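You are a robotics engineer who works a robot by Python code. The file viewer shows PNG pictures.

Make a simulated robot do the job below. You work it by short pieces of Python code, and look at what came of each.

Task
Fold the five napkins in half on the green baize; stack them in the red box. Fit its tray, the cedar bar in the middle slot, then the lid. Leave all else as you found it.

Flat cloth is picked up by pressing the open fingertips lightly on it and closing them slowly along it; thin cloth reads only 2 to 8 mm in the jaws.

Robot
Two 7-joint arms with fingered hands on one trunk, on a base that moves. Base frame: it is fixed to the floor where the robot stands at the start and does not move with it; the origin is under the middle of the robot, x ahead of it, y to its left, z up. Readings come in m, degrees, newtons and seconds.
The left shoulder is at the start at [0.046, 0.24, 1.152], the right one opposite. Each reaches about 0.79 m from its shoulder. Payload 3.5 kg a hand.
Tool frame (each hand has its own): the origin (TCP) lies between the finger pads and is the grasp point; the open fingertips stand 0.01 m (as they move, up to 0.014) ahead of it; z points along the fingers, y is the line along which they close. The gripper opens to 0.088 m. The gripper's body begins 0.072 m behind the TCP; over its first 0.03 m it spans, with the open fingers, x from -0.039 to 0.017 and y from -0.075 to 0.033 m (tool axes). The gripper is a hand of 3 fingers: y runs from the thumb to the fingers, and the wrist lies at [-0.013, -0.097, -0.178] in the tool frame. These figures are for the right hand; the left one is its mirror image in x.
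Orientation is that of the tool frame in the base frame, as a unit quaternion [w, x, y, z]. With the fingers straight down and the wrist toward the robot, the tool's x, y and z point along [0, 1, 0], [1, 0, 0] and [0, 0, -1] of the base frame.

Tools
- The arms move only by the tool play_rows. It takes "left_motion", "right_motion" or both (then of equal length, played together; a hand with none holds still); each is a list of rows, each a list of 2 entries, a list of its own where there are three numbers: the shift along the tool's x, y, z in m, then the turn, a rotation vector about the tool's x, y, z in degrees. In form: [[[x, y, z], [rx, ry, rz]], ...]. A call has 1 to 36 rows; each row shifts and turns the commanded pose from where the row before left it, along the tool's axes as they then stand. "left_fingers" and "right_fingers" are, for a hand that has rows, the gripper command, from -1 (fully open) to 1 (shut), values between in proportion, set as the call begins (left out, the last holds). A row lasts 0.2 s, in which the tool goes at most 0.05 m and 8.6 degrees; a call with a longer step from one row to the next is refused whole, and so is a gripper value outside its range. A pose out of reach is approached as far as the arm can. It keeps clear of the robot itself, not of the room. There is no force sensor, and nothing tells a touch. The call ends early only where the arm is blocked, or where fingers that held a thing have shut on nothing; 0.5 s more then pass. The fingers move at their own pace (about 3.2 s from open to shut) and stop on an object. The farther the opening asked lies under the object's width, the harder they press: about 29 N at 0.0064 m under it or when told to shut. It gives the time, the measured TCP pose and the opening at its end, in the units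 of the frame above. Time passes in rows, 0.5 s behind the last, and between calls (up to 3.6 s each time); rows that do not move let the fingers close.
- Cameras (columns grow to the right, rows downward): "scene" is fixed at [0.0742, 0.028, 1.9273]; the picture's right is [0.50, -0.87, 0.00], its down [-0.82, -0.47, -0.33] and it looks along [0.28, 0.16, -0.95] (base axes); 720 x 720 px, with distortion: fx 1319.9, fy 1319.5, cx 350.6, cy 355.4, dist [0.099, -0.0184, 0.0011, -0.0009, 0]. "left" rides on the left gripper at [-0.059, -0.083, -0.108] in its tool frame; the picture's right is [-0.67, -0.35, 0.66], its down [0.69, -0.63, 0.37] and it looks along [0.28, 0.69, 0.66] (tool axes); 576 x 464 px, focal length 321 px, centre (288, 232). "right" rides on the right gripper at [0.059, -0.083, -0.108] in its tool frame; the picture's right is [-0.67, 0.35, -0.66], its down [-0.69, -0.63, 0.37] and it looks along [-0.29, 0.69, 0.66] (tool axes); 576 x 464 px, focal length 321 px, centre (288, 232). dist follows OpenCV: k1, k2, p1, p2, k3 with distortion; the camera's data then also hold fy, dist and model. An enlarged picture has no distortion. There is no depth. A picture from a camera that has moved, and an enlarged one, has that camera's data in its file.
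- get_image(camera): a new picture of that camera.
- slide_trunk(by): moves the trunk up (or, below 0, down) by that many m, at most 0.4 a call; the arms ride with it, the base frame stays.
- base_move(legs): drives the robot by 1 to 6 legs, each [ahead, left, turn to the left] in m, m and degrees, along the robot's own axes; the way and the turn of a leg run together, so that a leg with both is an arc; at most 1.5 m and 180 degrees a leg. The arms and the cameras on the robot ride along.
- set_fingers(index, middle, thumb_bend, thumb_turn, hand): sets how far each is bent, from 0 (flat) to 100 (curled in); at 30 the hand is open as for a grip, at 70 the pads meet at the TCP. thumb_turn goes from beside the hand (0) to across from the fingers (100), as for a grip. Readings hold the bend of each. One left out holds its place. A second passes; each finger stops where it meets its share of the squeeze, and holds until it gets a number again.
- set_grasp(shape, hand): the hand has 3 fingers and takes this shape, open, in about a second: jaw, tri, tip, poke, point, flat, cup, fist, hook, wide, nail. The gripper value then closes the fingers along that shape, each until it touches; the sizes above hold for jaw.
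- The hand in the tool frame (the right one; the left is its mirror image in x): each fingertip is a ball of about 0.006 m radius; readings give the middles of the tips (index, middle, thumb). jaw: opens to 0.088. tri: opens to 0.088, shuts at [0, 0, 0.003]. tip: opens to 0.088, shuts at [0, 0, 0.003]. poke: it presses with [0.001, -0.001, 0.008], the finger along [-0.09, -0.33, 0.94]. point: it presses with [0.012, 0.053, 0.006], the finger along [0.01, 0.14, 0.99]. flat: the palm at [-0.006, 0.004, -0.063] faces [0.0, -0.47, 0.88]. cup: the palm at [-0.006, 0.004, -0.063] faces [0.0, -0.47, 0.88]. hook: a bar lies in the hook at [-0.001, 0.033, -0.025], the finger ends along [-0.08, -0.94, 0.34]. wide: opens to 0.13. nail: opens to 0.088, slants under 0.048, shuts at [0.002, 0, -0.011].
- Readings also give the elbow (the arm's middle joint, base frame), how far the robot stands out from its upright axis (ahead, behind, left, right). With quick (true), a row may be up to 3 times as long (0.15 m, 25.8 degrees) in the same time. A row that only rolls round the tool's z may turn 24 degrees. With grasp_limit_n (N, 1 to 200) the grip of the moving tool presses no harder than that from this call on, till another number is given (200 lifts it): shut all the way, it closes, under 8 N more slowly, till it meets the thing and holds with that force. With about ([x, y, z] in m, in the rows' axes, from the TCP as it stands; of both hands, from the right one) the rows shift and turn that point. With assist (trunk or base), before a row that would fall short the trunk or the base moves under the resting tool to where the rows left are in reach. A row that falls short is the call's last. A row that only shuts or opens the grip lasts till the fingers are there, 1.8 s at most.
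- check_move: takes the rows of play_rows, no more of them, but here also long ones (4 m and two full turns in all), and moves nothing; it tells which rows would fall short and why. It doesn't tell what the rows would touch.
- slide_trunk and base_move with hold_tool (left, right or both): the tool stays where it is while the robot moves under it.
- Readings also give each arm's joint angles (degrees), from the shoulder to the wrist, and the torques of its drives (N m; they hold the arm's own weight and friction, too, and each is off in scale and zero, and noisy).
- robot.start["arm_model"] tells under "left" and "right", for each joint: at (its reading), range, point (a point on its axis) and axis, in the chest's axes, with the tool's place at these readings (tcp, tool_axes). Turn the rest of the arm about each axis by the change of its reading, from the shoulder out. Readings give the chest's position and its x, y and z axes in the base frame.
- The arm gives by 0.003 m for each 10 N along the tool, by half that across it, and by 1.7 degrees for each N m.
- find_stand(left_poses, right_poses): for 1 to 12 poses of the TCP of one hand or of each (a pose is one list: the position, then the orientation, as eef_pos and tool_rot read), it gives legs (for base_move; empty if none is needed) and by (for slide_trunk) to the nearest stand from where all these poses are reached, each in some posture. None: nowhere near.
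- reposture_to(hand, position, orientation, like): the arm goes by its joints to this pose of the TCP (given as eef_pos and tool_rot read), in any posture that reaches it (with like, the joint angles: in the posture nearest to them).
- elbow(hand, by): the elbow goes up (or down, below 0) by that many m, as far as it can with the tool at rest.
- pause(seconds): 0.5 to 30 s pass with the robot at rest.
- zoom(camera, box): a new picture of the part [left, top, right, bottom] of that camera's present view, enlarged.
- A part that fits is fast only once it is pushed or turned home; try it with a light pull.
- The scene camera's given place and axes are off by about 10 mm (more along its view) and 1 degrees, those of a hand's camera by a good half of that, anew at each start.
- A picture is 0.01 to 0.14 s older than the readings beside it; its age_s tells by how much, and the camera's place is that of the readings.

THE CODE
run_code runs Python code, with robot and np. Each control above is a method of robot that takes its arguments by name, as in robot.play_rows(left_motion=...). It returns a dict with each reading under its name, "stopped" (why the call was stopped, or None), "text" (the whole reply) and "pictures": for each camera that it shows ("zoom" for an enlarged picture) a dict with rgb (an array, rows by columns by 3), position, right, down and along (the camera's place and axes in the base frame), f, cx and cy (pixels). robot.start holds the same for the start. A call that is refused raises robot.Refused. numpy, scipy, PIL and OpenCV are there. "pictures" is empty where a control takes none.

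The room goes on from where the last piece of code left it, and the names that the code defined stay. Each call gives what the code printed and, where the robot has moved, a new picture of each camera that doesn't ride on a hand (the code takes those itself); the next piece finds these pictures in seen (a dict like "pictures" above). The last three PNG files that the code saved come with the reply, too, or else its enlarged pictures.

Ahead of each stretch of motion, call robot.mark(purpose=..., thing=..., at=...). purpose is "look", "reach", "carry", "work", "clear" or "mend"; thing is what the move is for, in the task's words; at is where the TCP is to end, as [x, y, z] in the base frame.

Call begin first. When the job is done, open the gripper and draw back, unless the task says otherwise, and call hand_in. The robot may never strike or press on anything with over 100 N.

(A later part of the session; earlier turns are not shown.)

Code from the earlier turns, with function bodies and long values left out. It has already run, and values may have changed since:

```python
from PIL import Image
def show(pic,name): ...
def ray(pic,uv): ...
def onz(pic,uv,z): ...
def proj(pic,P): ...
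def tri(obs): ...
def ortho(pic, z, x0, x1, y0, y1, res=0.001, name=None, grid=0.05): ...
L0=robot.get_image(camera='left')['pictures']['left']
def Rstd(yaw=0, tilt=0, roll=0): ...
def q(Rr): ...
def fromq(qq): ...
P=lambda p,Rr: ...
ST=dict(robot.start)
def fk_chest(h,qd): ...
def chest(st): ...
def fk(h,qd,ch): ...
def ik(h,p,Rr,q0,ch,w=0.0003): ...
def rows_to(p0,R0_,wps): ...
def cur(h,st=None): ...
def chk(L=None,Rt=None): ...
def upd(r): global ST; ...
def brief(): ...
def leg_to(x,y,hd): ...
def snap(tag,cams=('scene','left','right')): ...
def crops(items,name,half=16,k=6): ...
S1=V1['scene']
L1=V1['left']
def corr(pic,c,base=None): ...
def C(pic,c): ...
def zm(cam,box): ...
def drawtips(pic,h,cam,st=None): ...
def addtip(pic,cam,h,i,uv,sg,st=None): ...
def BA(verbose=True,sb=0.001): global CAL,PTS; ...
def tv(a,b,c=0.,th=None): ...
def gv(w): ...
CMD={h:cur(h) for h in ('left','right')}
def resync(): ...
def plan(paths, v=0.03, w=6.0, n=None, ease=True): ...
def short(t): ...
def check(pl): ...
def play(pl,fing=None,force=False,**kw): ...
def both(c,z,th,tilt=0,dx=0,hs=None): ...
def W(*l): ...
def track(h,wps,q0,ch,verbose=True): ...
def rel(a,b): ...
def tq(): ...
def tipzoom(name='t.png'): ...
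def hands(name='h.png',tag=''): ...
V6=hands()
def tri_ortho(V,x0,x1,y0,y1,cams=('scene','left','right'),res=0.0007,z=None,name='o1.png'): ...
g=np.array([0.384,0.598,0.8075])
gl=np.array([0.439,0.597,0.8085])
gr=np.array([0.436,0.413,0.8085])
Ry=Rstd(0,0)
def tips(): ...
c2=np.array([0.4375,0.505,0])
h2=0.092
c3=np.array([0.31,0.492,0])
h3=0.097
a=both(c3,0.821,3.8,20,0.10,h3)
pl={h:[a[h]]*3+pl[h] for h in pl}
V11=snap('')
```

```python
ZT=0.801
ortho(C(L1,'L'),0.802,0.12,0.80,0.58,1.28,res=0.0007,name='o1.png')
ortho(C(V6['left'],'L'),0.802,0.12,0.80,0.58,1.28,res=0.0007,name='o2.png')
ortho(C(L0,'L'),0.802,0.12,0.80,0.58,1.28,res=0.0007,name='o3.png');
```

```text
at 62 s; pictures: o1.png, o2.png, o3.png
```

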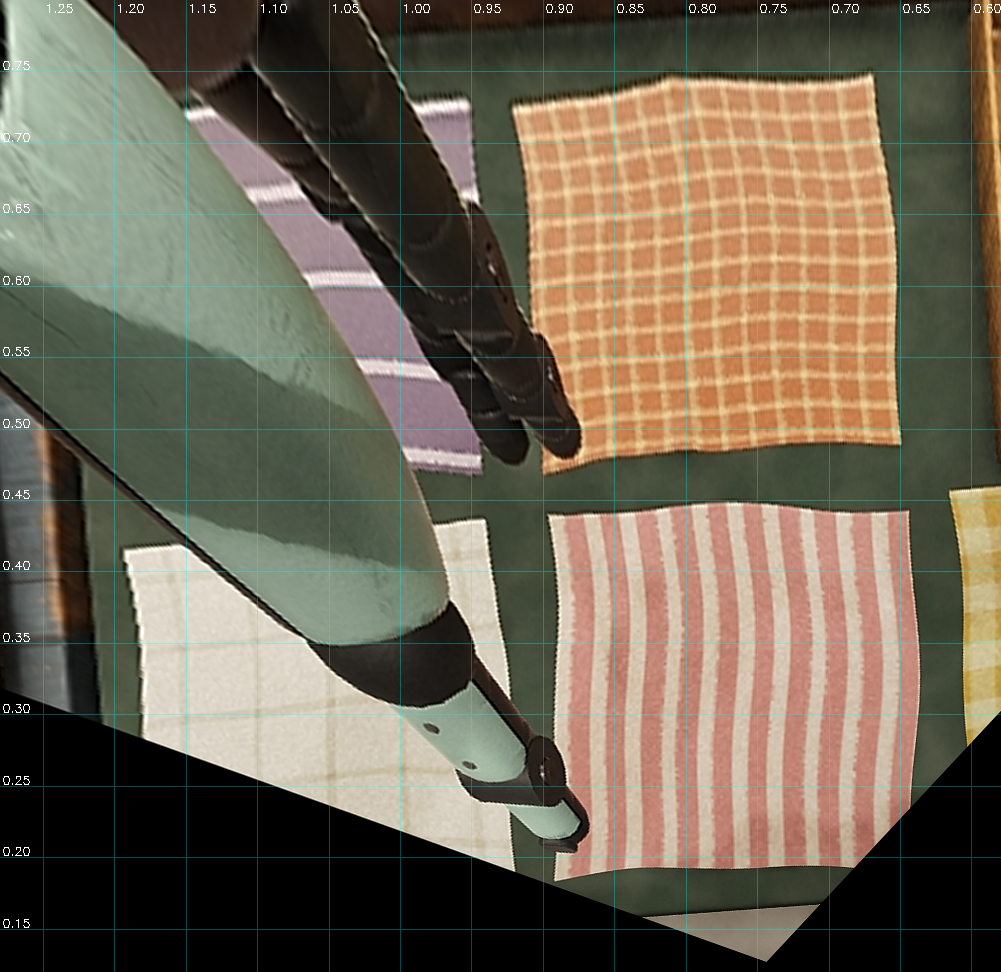

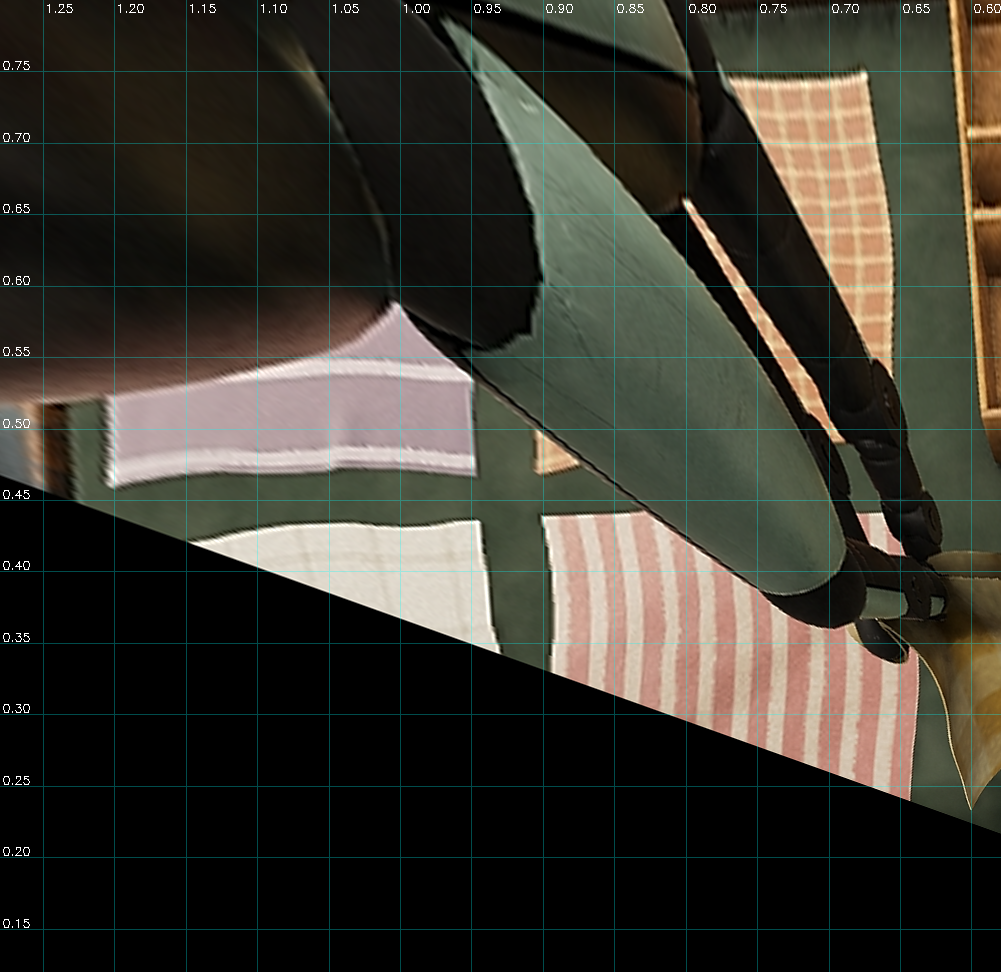

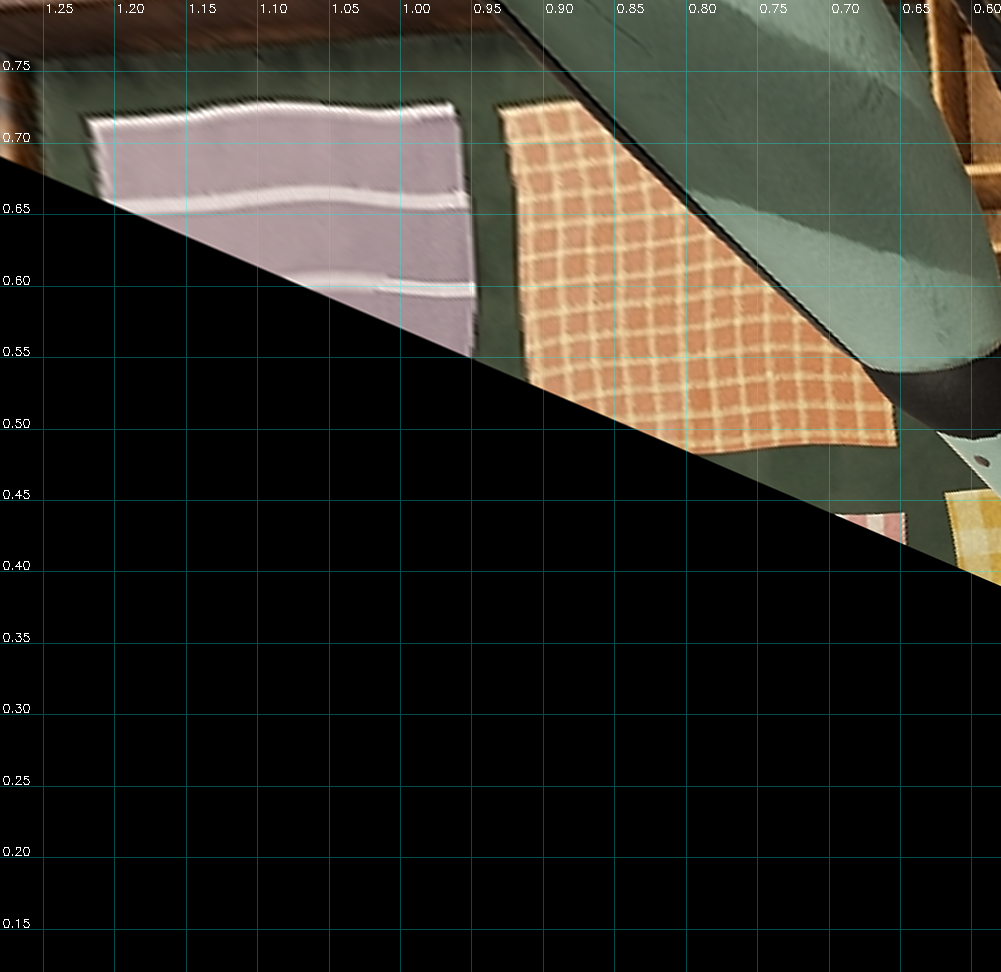

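```python
TH=4.1
def uv_(p): 
    t=np.radians(TH);return np.array([p[0]*np.cos(t)+p[1]*np.sin(t),-p[0]*np.sin(t)+p[1]*np.cos(t)])
Sx=C(V11['scene'],'S')
for z in (0,0.05): print('leg foot',onz(Sx,(404,698),z),uv_(onz(Sx,(404,698),z)))
print('table corner',uv_(onz(Sx,(462,690),0.8)),uv_(onz(Sx,(0,466),0.8)),uv_(onz(Sx,(719,125),0.8)))
for z in (0.15,0.25,0.35): print('base front',z,[uv_(onz(C(S1,'S'),p,z))-uv_(ST['robot x, y, heading']) for p in [(5,637),(80,660),(160,712)]])
bx,by,bh=ST['robot x, y, heading']
def foldpath(c,th,touch,hs=0.09,z0=0.8085,tilt=18):
    # c: midline centre; touch: where the edges come down, along the napkin's axis from c
    up=W(both(c,0.85,th,0,0.1*touch,hs),both(c,0.905,th,0,0.5*touch,hs),both(c,0.932,th,0,touch,hs))
    lay=W(both(c,0.912,th,0,touch+0.003,hs),both(c,0.88,th,0.3*tilt,touch+0.028,hs),both(c,0.845,th,0.7*tilt,touch+0.07,hs),both(c,0.821,th,tilt,touch+0.108,hs))
    return up,lay
def cat(*ds): return {h:sum([d[h] for d in ds],[]) for h in ds[0]}
cf=rel(0.685,0);cn=rel(0.39,0)
print(check(cat(W(both(cf,0.87,bh),both(cf,0.8085,bh)),*foldpath(cf,bh,-0.135),W(both(cf,0.89,bh,0,-0.03),both(cn,0.87,bh),both(cn,0.8085,bh)),*foldpath(cn,bh,0.0))))
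z=zm('scene',[0,480,240,720]);Image.fromarray(g_(z['rgb']) if 'g_' in globals() else np.clip(255*(z['rgb']/255.)**0.6,0,255).astype(np.uint8)).save('z.png')
```

```text
leg foot [0.2686 0.041  0.    ] [0.2709 0.0217]
leg foot [0.2636 0.0408 0.05  ] [0.2659 0.0219]
table corner [ 0.2175 -0.0156] [0.2154 0.4203] [ 0.8006 -0.0201]
base front 0.15 [array([0.2213, 0.155 ]), array([0.2374, 0.0529]), array([ 0.225 , -0.0718])]
base front 0.25 [array([0.2201, 0.1269]), array([0.2353, 0.0306]), array([ 0.2236, -0.087 ])]
base front 0.35 [array([0.2189, 0.0988]), array([0.2332, 0.0083]), array([ 0.2222, -0.1023])]
right hand would fall short: row 12, 13 (row 12: joint 5 at its end (1 is at the shoulder); short by 0.044 m and 0.0 degrees; another posture of the arm reaches the last pose; with assist the robot looks for a place from which the rows are in reach)
at 62 s; pictures: scene, z.png
```

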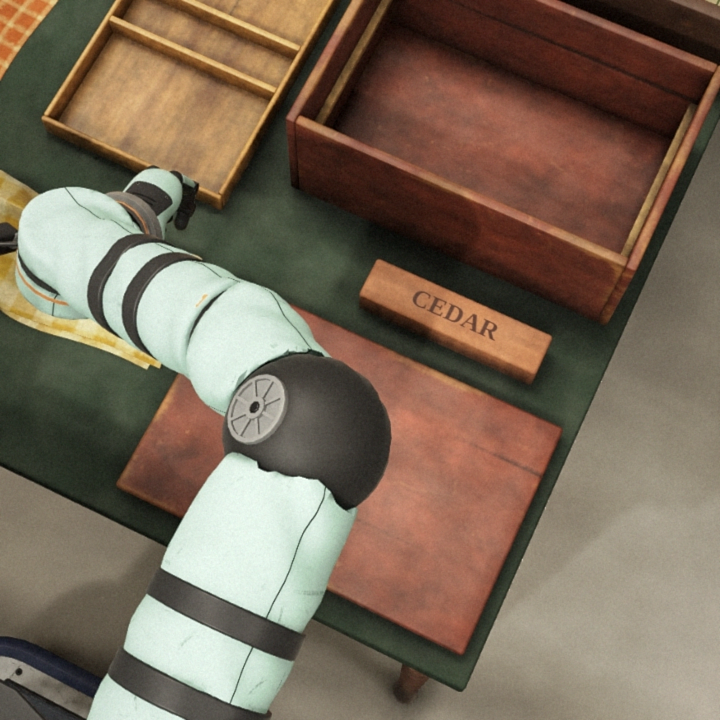

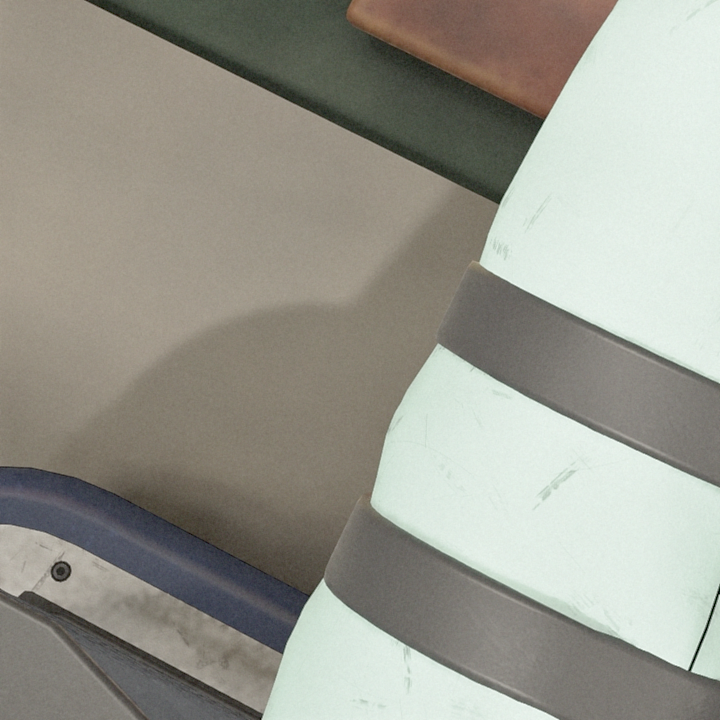

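```python
for off in (-0.15,-0.1,-0.05,0.05,0.1):
  for xn in (0.39,0.41):
    cf=rel(xn+0.295,off);cn=rel(xn,off)
    t=check(cat(W(both(cf,0.87,bh),both(cf,0.8085,bh)),*foldpath(cf,bh,-0.135),W(both(cf,0.89,bh,0,-0.03),both(cn,0.87,bh),both(cn,0.8085,bh)),*foldpath(cn,bh,0.0)))
    print(off,xn,[l[:150] for l in t.split('\n')])
print(ST['right_joint angles'],ST['left_joint angles'])
```

```text
-0.15 0.39 ['left hand would fall short: row 1, 2, 9, 10 (row 1: the arm is stretched; short by 0.012 m and 0.0 degrees; the last pose is in reach with the trunk m', 'right hand would fall short: row 11, 12, 13, 14, 15, 16 (row 11: joint 5 at its end (1 is at the shoulder); short by 0.062 m and 0.0 degrees; another ']
-0.15 0.41 ['left hand would fall short: row 1, 2, 3, 8, 9, 10 (row 1: the arm is stretched; short by 0.032 m and 0.0 degrees; the last pose is in reach with the t', 'right hand would fall short: row 9, 11, 12, 13, 14 (row 9: joint 7 at its end (1 is at the shoulder); short by 0.012 m and 1.0 degrees; another postur']
-0.1 0.39 ['left hand would fall short: row 2, 9 (row 2: the arm is stretched; short by 0.008 m and 0.0 degrees; the last pose is in reach with the trunk moved by', 'right hand would fall short: row 11, 12, 13, 14, 16 (row 11: joint 5 at its end (1 is at the shoulder); short by 0.065 m and 0.0 degrees; another post']
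-0.1 0.41 ['left hand would fall short: row 1, 2, 9, 10 (row 1: the arm is stretched; short by 0.006 m and 0.0 degrees; the last pose is in reach with the trunk m', 'right hand would fall short: row 9, 11, 12, 13, 14 (row 9: joint 7 at its end (1 is at the shoulder); short by 0.005 m and 1.0 degrees; another postur']
-0.05 0.39 ['left hand would fall short: row 9 (row 9: the arm is stretched; short by 0.005 m and 1.0 degrees; the last pose is in reach with the trunk moved by 0.', 'right hand would fall short: row 11, 12, 13, 14 (row 11: joint 5 at its end (1 is at the shoulder); short by 0.043 m and 0.0 degrees; another posture ']
-0.05 0.41 ['left hand would fall short: row 2, 9 (row 2: the arm is stretched; short by 0.008 m and 0.0 degrees; the last pose is in reach with the trunk moved by', 'right hand would fall short: row 9, 11, 12, 13, 14 (row 9: joint 7 at its end (1 is at the shoulder); short by 0.005 m and 1.0 degrees; another postur']
0.05 0.39 ['right hand would fall short: row 9 (row 9: the arm is stretched; short by 0.005 m and 0.0 degrees; another posture of the arm reaches the last pose; w']
0.05 0.41 ['right hand would fall short: row 2, 9 (row 2: the arm is stretched; short by 0.01 m and 0.0 degrees; another posture of the arm reaches the last pose;']
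0.1 0.39 ['right hand would fall short: row 2, 9 (row 2: the arm is stretched; short by 0.01 m and 0.0 degrees; another posture of the arm reaches the last pose;']
0.1 0.41 ['right hand would fall short: row 1, 2, 9, 10 (row 1: the arm is stretched; short by 0.007 m and 0.0 degrees; another posture of the arm reaches the la']
[108.3, 27.5, -109.7, 89.7, -137.5, 65.0, -95.2] [48.0, 48.2, -37.4, 106.3, 63.7, -96.4, 80.7]
at 62 s; pictures: scene
```

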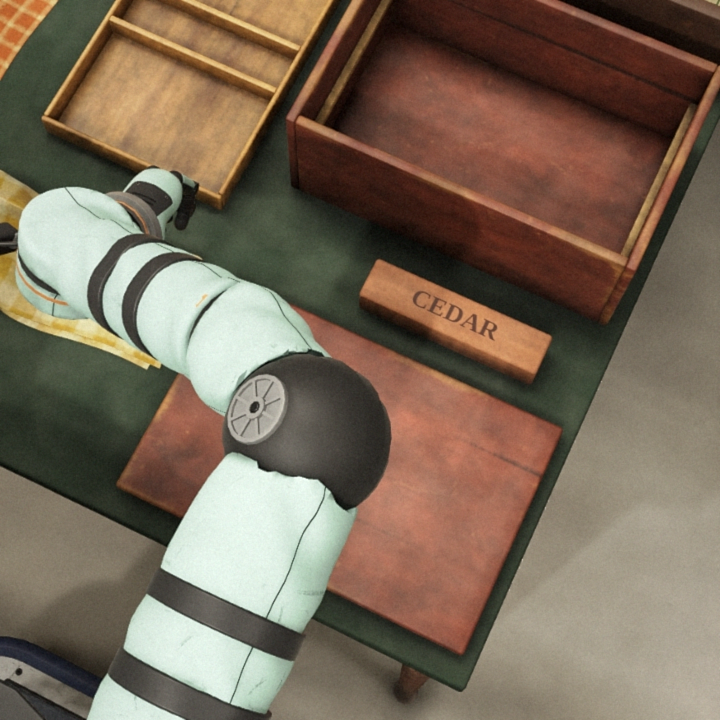

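```python
def goto(u,v,hd=4.1):
    p=tv(u,v);r=upd(robot.base_move(legs=[leg_to(p[0],p[1],hd)]));resync()
    print('base',ST['robot x, y, heading'],uv_(ST['robot x, y, heading']));return r
co=np.array([0.610,0.781,0]);tho=3.8
robot.mark(purpose='reach',thing='orange napkin',at=[0.604,0.871,0.811])
goto(-0.012,0.685)
V12=snap('stand2',('left','right'))
print(check(cat(W(both(co,0.87,tho),both(co,0.8085,tho)),*foldpath(co,tho,-0.135))))
play(plan(W(both(co,0.86,tho)),v=0.03),fing=gv(0.034))
V13=hands();tri_ortho(V13,0.44,0.79,0.60,0.96,cams=('left','right'),res=0.0006,z=0.802)
tri_ortho(V12,0.44,0.79,0.60,0.96,cams=('left','right'),res=0.0006,z=0.802,name='o2.png')
```

```text
base [-0.0619, 0.6824, 4.2] [-0.013   0.6851]
every row is in reach
left at [0.6037 0.8695 0.8606] err mm [-0.3 -1.3  0.6] deg [ 0.2  0.  -0.2] open 0.0327 rows 6
right at [0.6155 0.6898 0.861 ] err mm [-0.5 -1.4  1. ] deg [ 0.1 -0.1  0. ] open 0.0319 rows 6
at 67 s; pictures: scene, h.png, o1.png, o2.png
```

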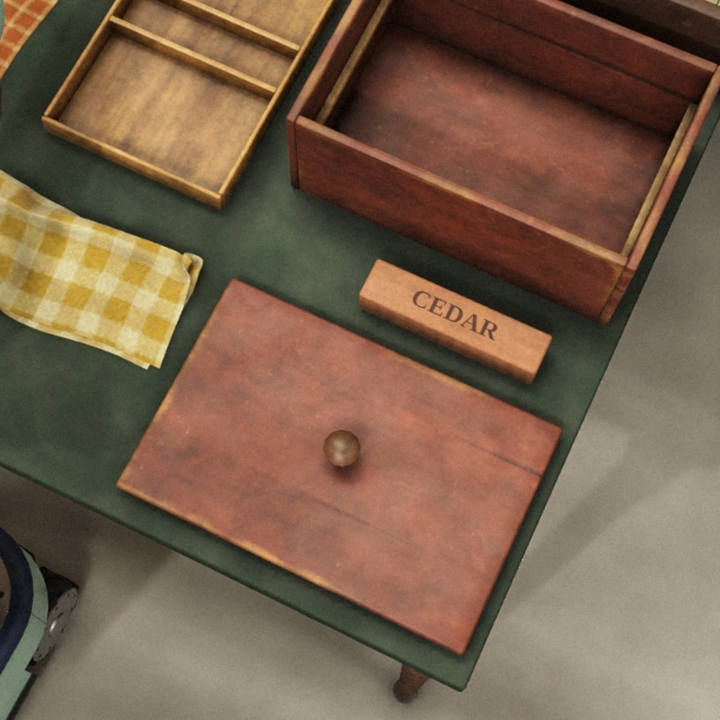

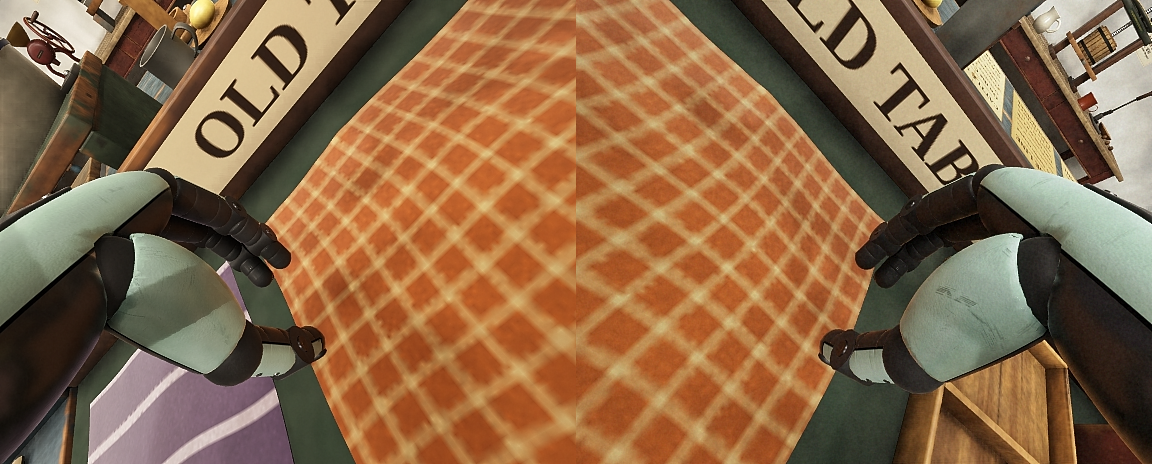

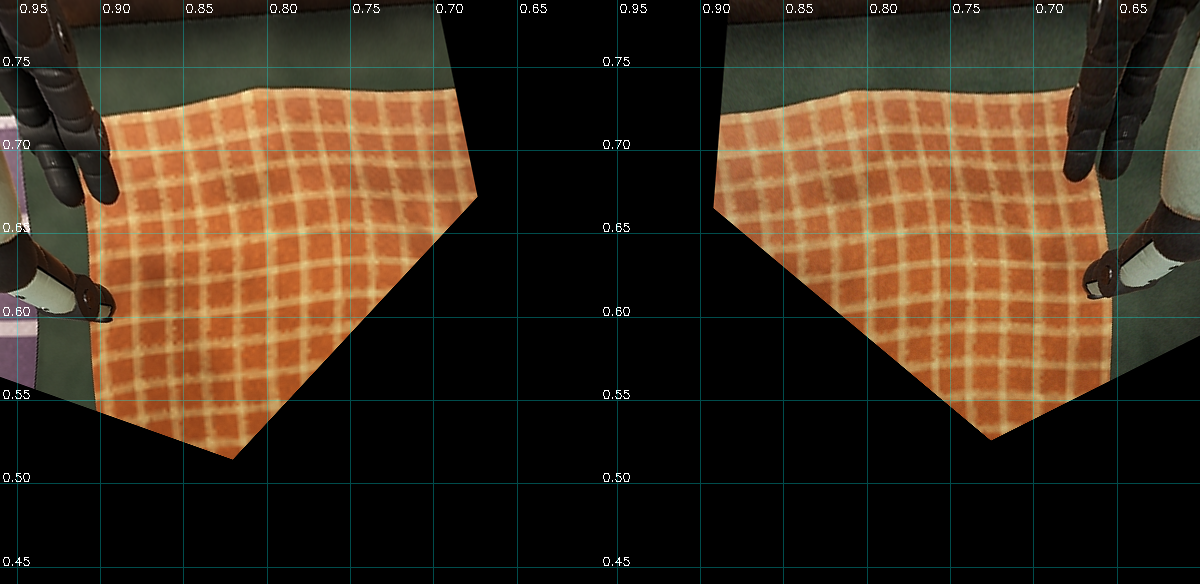

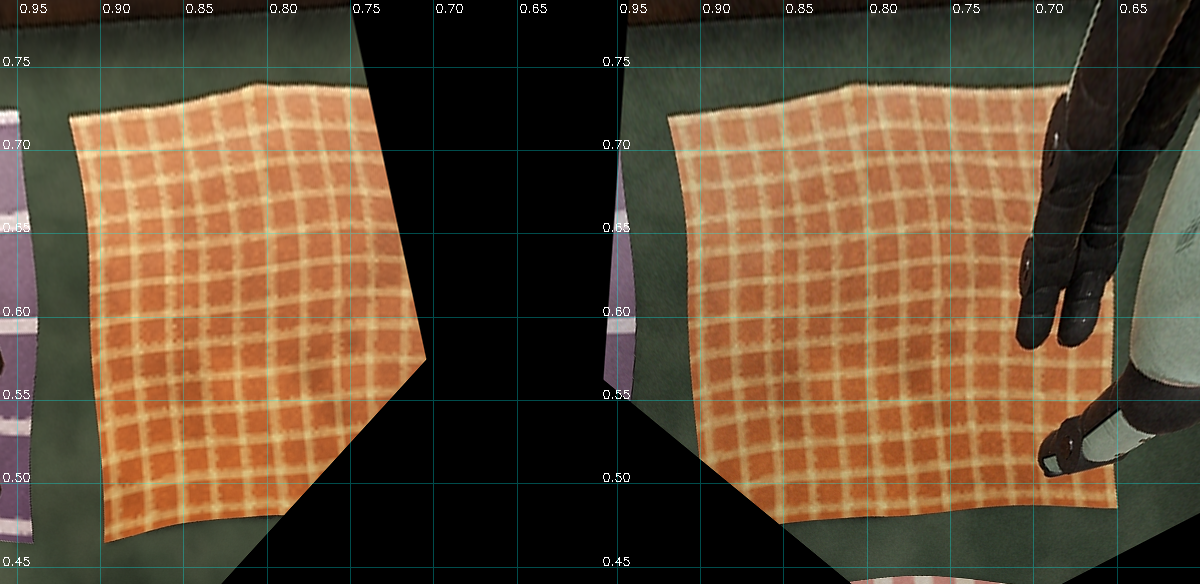

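```python
co=np.array([0.6045,0.780,0]);tho=4.4
def press(c,th,z=0.8085,hs=None):
    play(plan(W(both(c,z+0.014,th,0,0,hs),both(c,z,th,0,0,hs)),v=0.011));tq()
def pinch(n=6,w=0.004):
    pl={h:[(CMD[h][0]+[0,0,0.0002*min(i,4)],CMD[h][1]) for i in range(n)] for h in CMD}
    play(pl,fing=gv(w));tips()
press(co,tho)
robot.mark(purpose='work',thing='orange napkin',at=[0.598,0.870,0.811])
pinch()
V=hands();tipzoom();tri_ortho(V,0.50,0.76,0.62,0.94,cams=('left','right'),res=0.0006,z=0.802)
```

```text
left at [0.5978 0.8683 0.8112] err mm [ 0.2 -1.4  2.7] deg [ 0.2 -0.2 -0.3] open 0.0334 rows 6
right at [0.6108 0.6888 0.8109] err mm [-0.6 -1.5  2.4] deg [ 0.1 -0.1 -0.1] open 0.0327 rows 6
tq L [13.19, 2.07, 2.87, 1.43, 0.26, -0.1, -0.01] R [12.86, 3.5, 3.5, -1.71, 0.04, 0.14, 0.03]
left at [0.5982 0.8684 0.8115] err mm [ 0.6 -1.3  2.2] deg [ 0.  -0.2  0.1] open 0.0023 rows 6
right at [0.6107 0.6884 0.8107] err mm [-0.7 -1.9  1.4] deg [ 0.2  0.  -0.1] open 0.0027 rows 6
L [[-0.0048, 0.0072, 0.0037], [0.0097, 0.0075, 0.0034], [0.0005, -0.0079, 0.0024]] [68.0, 69.0, 69.0, 100.0] 
R [[0.0042, 0.0078, 0.0033], [-0.0096, 0.0046, 0.0029], [0.0015, -0.0054, 0.0019]] [69.0, 71.0, 72.0, 100.0]
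at 72 s; pictures: scene, h.png, t.png, o1.png
```

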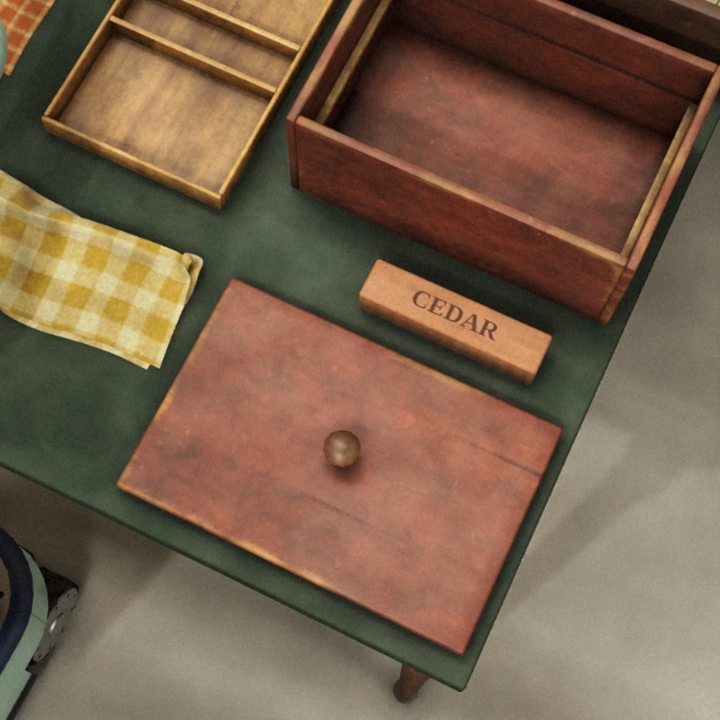

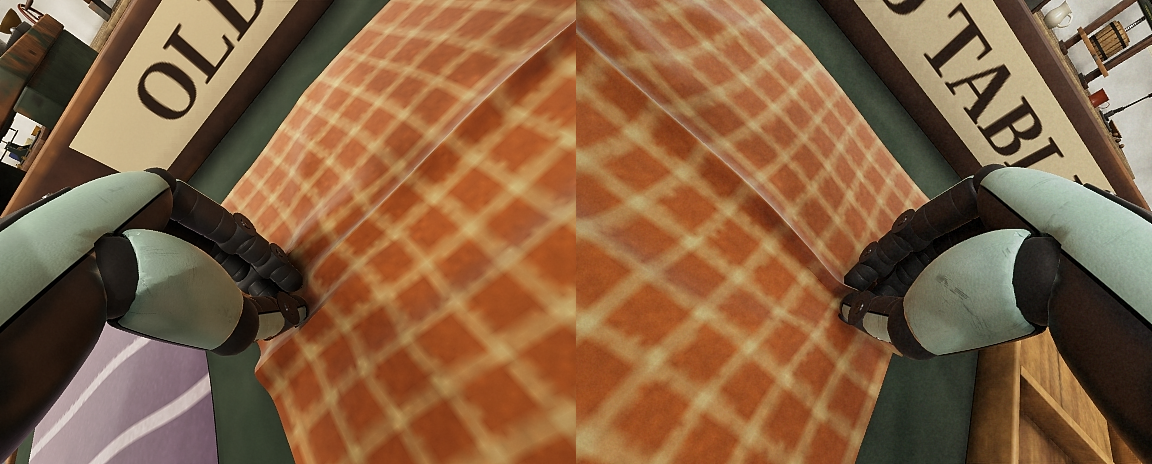

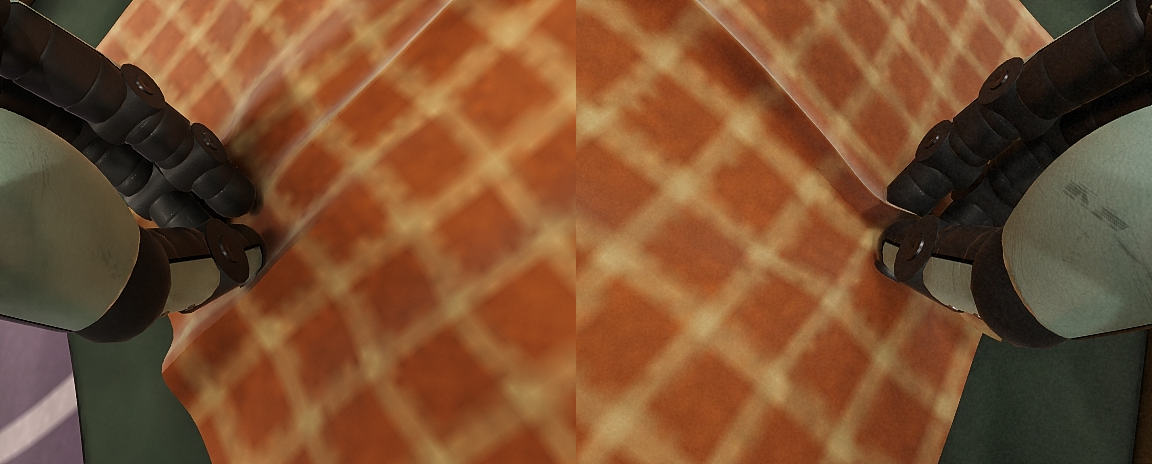

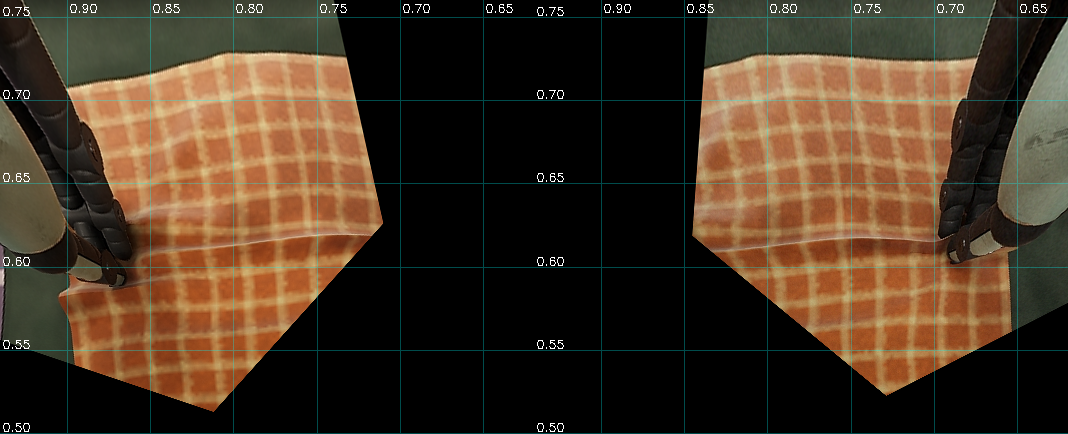

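```python
def tipzoom2(name='t2.png'):
    a=zm('left',[250,250,350,350]);b=zm('right',[226,250,326,350])
    Image.fromarray(g(np.hstack([a['rgb'],b['rgb']]))).save(name)
g=lambda im:np.clip(255*(im/255.)**0.7,0,255).astype(np.uint8)
tipzoom2()
```

```text
at 72 s; pictures: t2.png
```

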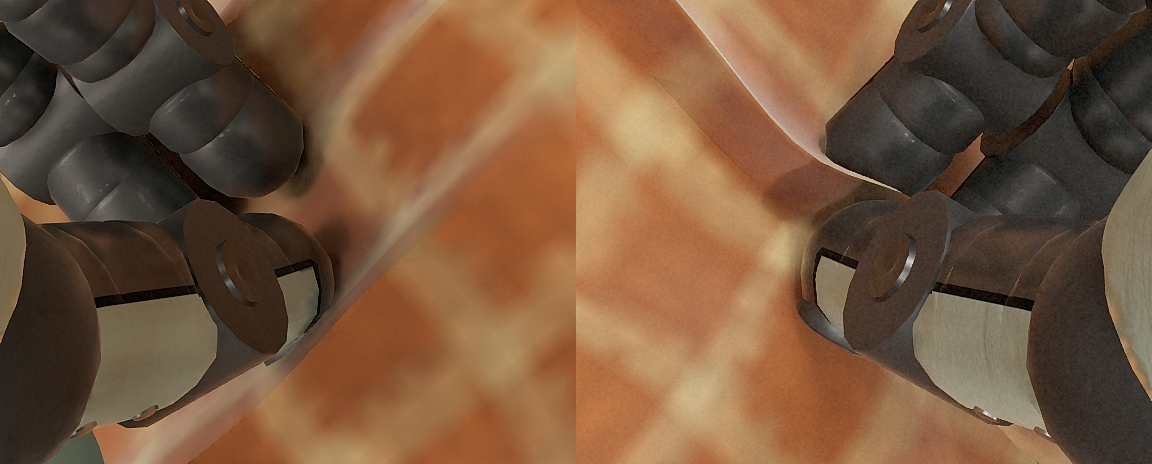

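```python
robot.mark(purpose='mend',thing='orange napkin',at=[0.587,0.869,0.811])
p0=CMD['left'][0].copy();p1=np.array([0.587,0.869,0.8083]);Rt=Rstd(tho,-2)
pl={'left':[(p0+[0,0,0.008],Rstd(tho,0)),(p0+[0,0,0.016],Rstd(tho,-0.5))]}
play(pl)
pl={'left':[(p0+(p1-p0)*s+[0,0,0.018],Rstd(tho,-0.5-1.5*s)) for s in np.linspace(0.2,1,5)]+[(p1+[0,0,d],Rt) for d in (0.018,0.012,0.005,0.0)]}
play(pl,fing=gv(0.034));tq();tips()
tipzoom('t0.png')
pl={'left':[(p1+[0,0,0.0002*min(i,4)],Rstd(tho,-2-0.5*min(i,4))) for i in range(6)]}
play(pl,fing=gv(0.004));tips()
tipzoom();tipzoom2()
```

```text
left at [0.5972 0.8691 0.8254] err mm [-0.4 -0.6  0.1] deg [0.2 0.1 0.2] open 0.0038 rows 2
left at [0.587  0.8677 0.8115] err mm [ 0.  -1.3  3.2] deg [0.3 0.1 0.1] open 0.0346 rows 9
tq L [13.28, 2.69, 3.61, 1.24, 0.04, -0.1, 0.03] R [15.23, 3.97, 4.42, -2.56, -0.11, -0.1, 0.11]
L [[-0.0055, 0.0221, 0.0032], [0.0092, 0.023, 0.0025], [0.0005, -0.0233, 0.0017]] [55.0, 55.0, 53.0, 100.0] 
R [[0.0052, 0.0084, 0.0025], [-0.0096, 0.0046, 0.0029], [-0.0002, -0.0061, 0.0028]] [68.0, 71.0, 68.0, 100.0]
left at [0.5874 0.8664 0.8118] err mm [ 0.4 -2.6  2.7] deg [0.2 0.2 0.2] open 0.0 rows 6
L [[-0.0057, 0.0021, 0.0029], [0.0101, 0.0007, 0.0039], [-0.0007, -0.0109, 0.0011]] [71.0, 71.0, 66.0, 100.0] 
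R [[0.0052, 0.0084, 0.0025], [-0.0096, 0.0046, 0.0029], [-0.0002, -0.0061, 0.0028]] [69.0, 71.0, 68.0, 100.0]
at 78 s; pictures: scene, t0.png, t.png, t2.png
```

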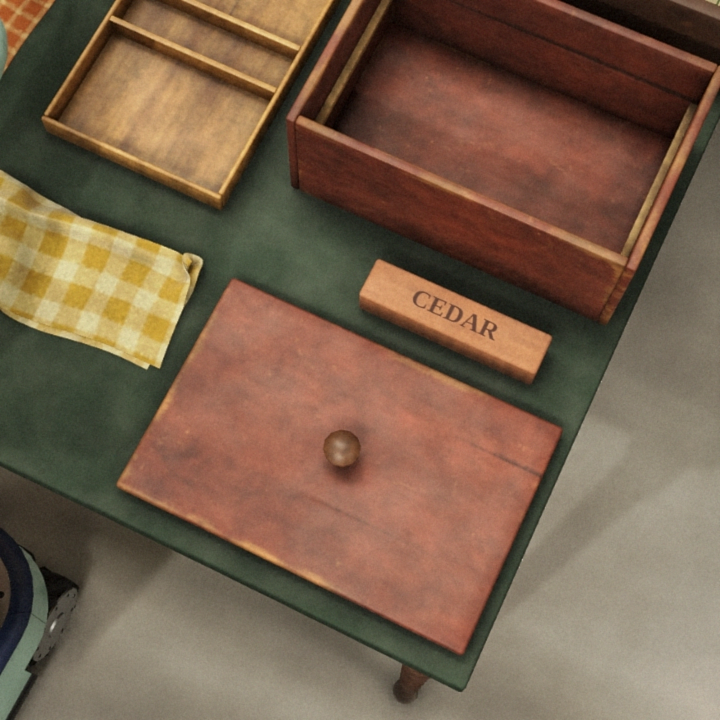

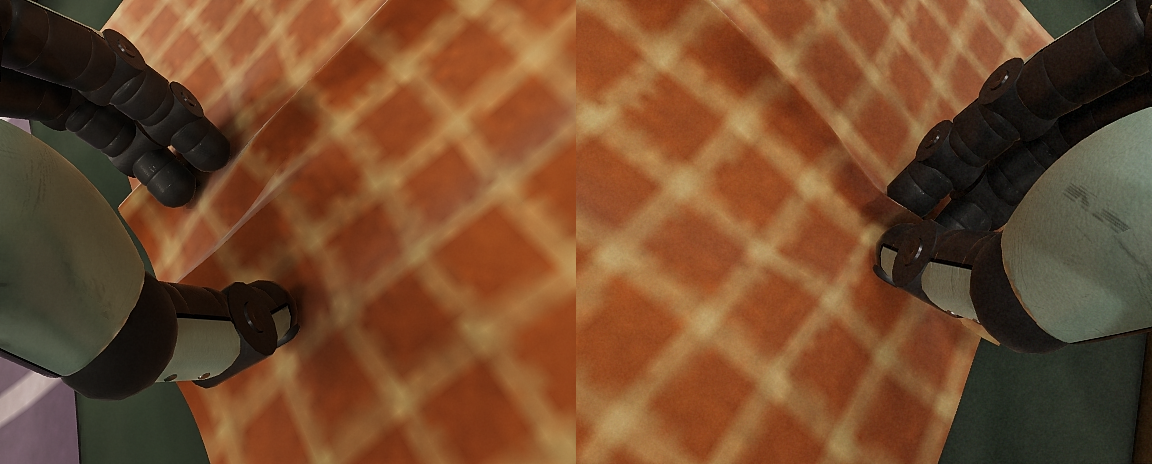

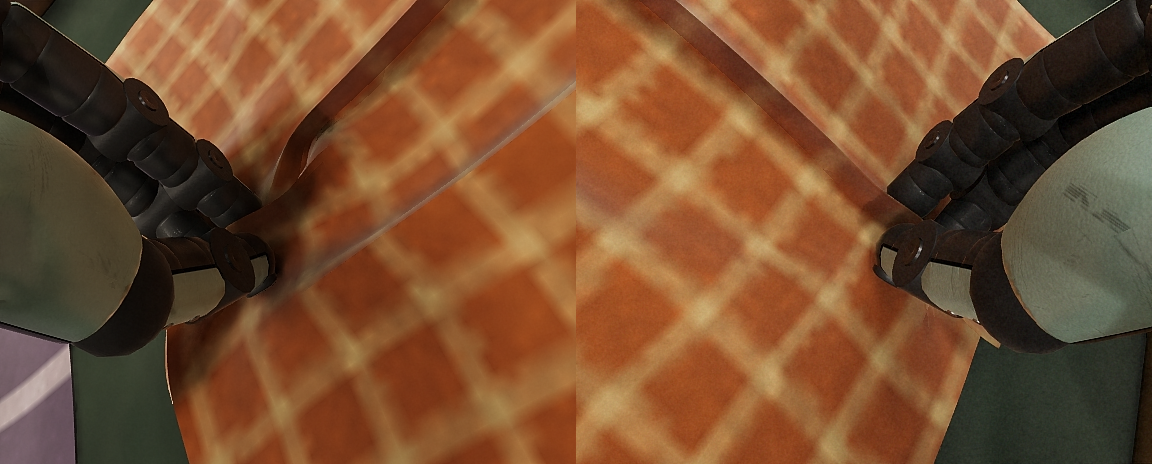

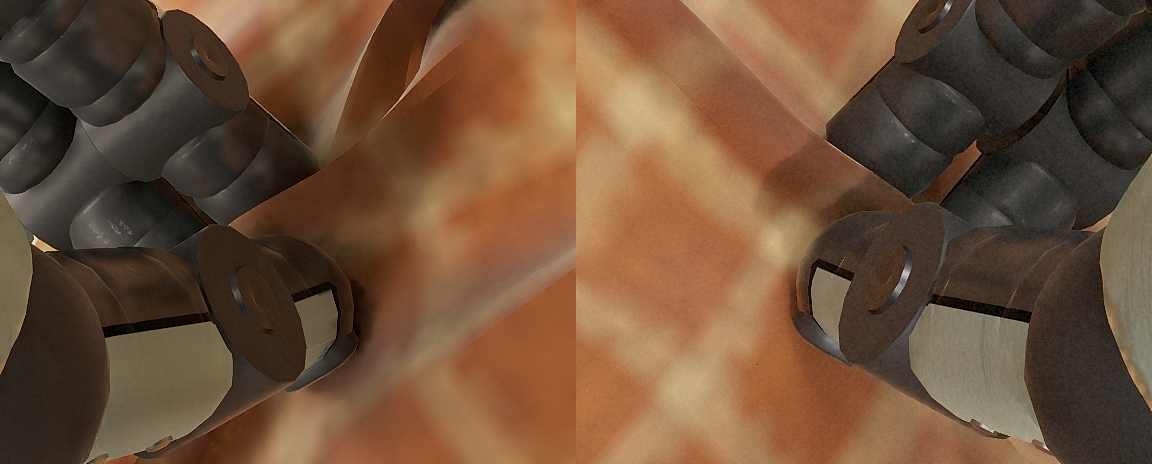

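```python
robot.mark(purpose='work',thing='orange napkin',at=[0.57,0.867,0.821])
co=np.array([0.600,0.780,0]);tho=5.5
up,lay=foldpath(co,tho,-0.13)
play(plan({h:up[h][:1] for h in up},v=0.013));tips()
V=hands();tipzoom();
```

```text
left at [0.5793 0.8667 0.8505] err mm [ 0.9 -1.6  0.5] deg [ 0.2 -0.3 -0.2] open 0.0 rows 4
right at [0.5946 0.6872 0.8503] err mm [-1.1 -2.   0.3] deg [ 0.   0.  -0.4] open 0.0027 rows 4
L [[-0.0048, 0.0008, 0.0027], [0.009, -0.001, 0.0028], [0.0003, -0.0116, 0.0031]] [70.0, 72.0, 67.0, 100.0] 
R [[0.0052, 0.0084, 0.0025], [-0.0096, 0.0046, 0.0029], [-0.0002, -0.0061, 0.0028]] [68.0, 71.0, 68.0, 100.0]
at 80 s; pictures: scene, h.png, t.png
```

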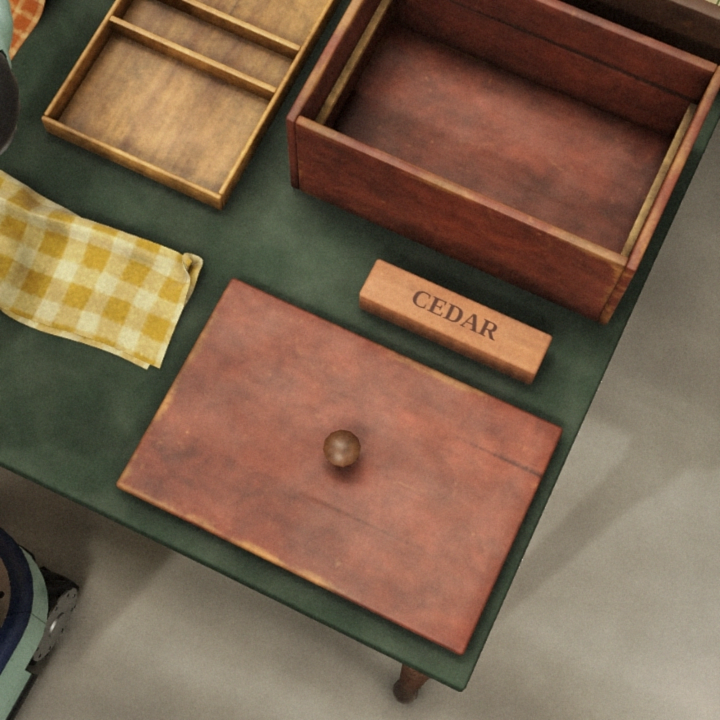

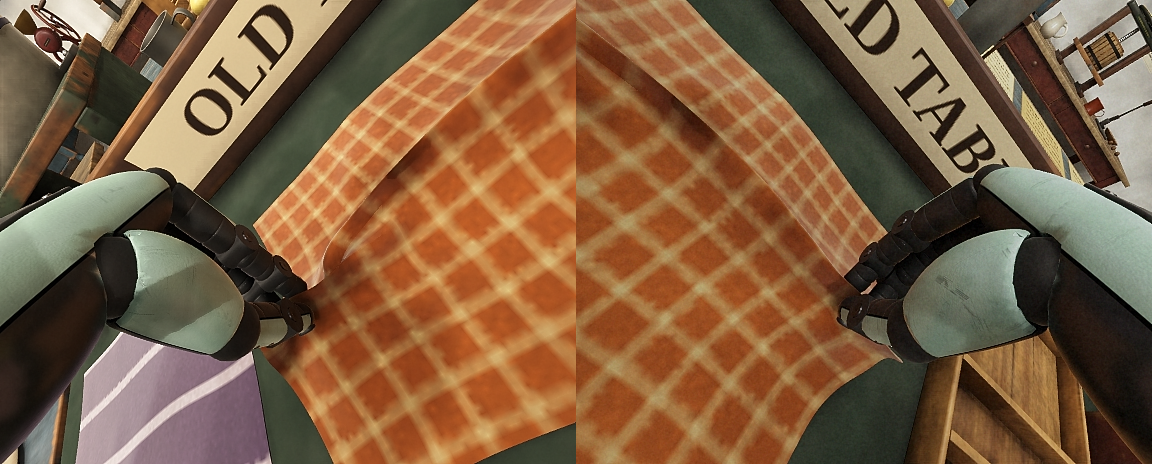

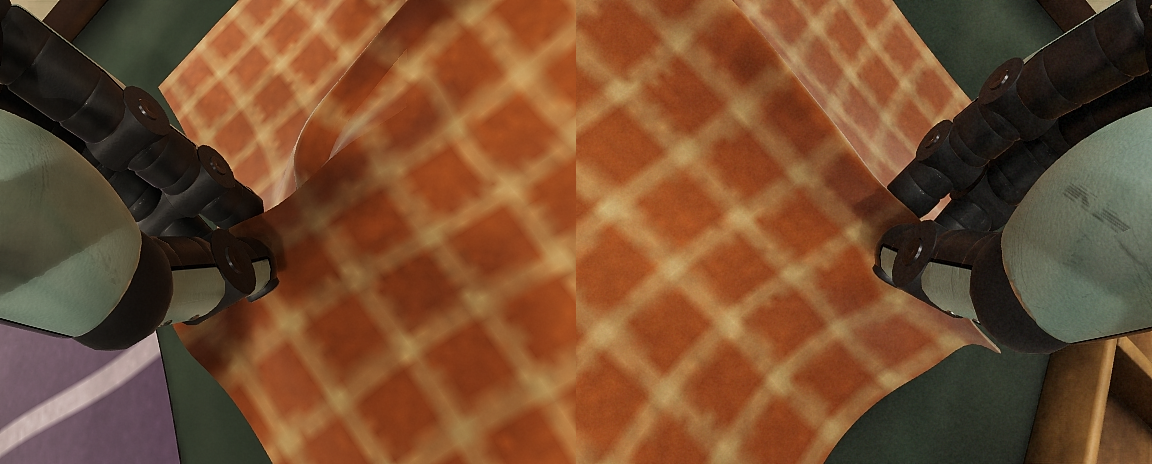

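```python
def release(c,th,dx,tilt,hs=None,z=0.821,zend=0.89,back=0.02,w=0.034):
    a=both(c,z,th,tilt,dx,hs)
    pl=plan(W(both(c,z+0.005,th,0.7*tilt,dx+0.006,hs),both(c,z+0.024,th,0.25*tilt,dx+0.010,hs),both(c,zend,th,0,dx-back,hs)),v=0.015,w=4)
    play({h:[a[h]]*3+pl[h] for h in pl},fing=gv(w))
up,lay=foldpath(co,4.3,-0.122,tilt=16)
play(plan({h:up[h][1:] for h in up},v=0.02))
V=hands('h0.png')
play(plan(lay,v=0.018,w=4))
V=hands('h1.png')
robot.mark(purpose='clear',thing='orange napkin',at=[0.56,0.867,0.89])
release(co,4.3,-0.014,16,back=0.05)
V14=hands();tri_ortho(V14,0.42,0.66,0.62,0.94,cams=('left','right'),res=0.0006)
```

```text
left at [0.4718 0.8592 0.9321] err mm [ 0.2 -1.4  0.1] deg [ 0.1 -0.1 -0. ] open 0.0 rows 9
right at [0.4842 0.6797 0.9324] err mm [-0.9 -1.4  0.4] deg [ 0.1 -0.4 -0.2] open 0.0023 rows 9
left at [0.5796 0.8678 0.8217] err mm [ 0.3 -0.9  0.7] deg [ 0.2  0.  -0.1] open 0.0 rows 11
right at [0.5928 0.6879 0.8212] err mm [ 0.  -1.3  0.2] deg [ 0.2 -0.1 -0.1] open 0.0023 rows 11
left at [0.5292 0.8637 0.8901] err mm [-0.2 -1.2  0.1] deg [ 0.2  0.1 -0. ] open 0.0312 rows 13
right at [0.5422 0.6842 0.8904] err mm [-0.7 -1.3  0.4] deg [ 0.2  0.  -0.1] open 0.0312 rows 13
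at 90 s; pictures: scene, h1.png, h.png, o1.png
```

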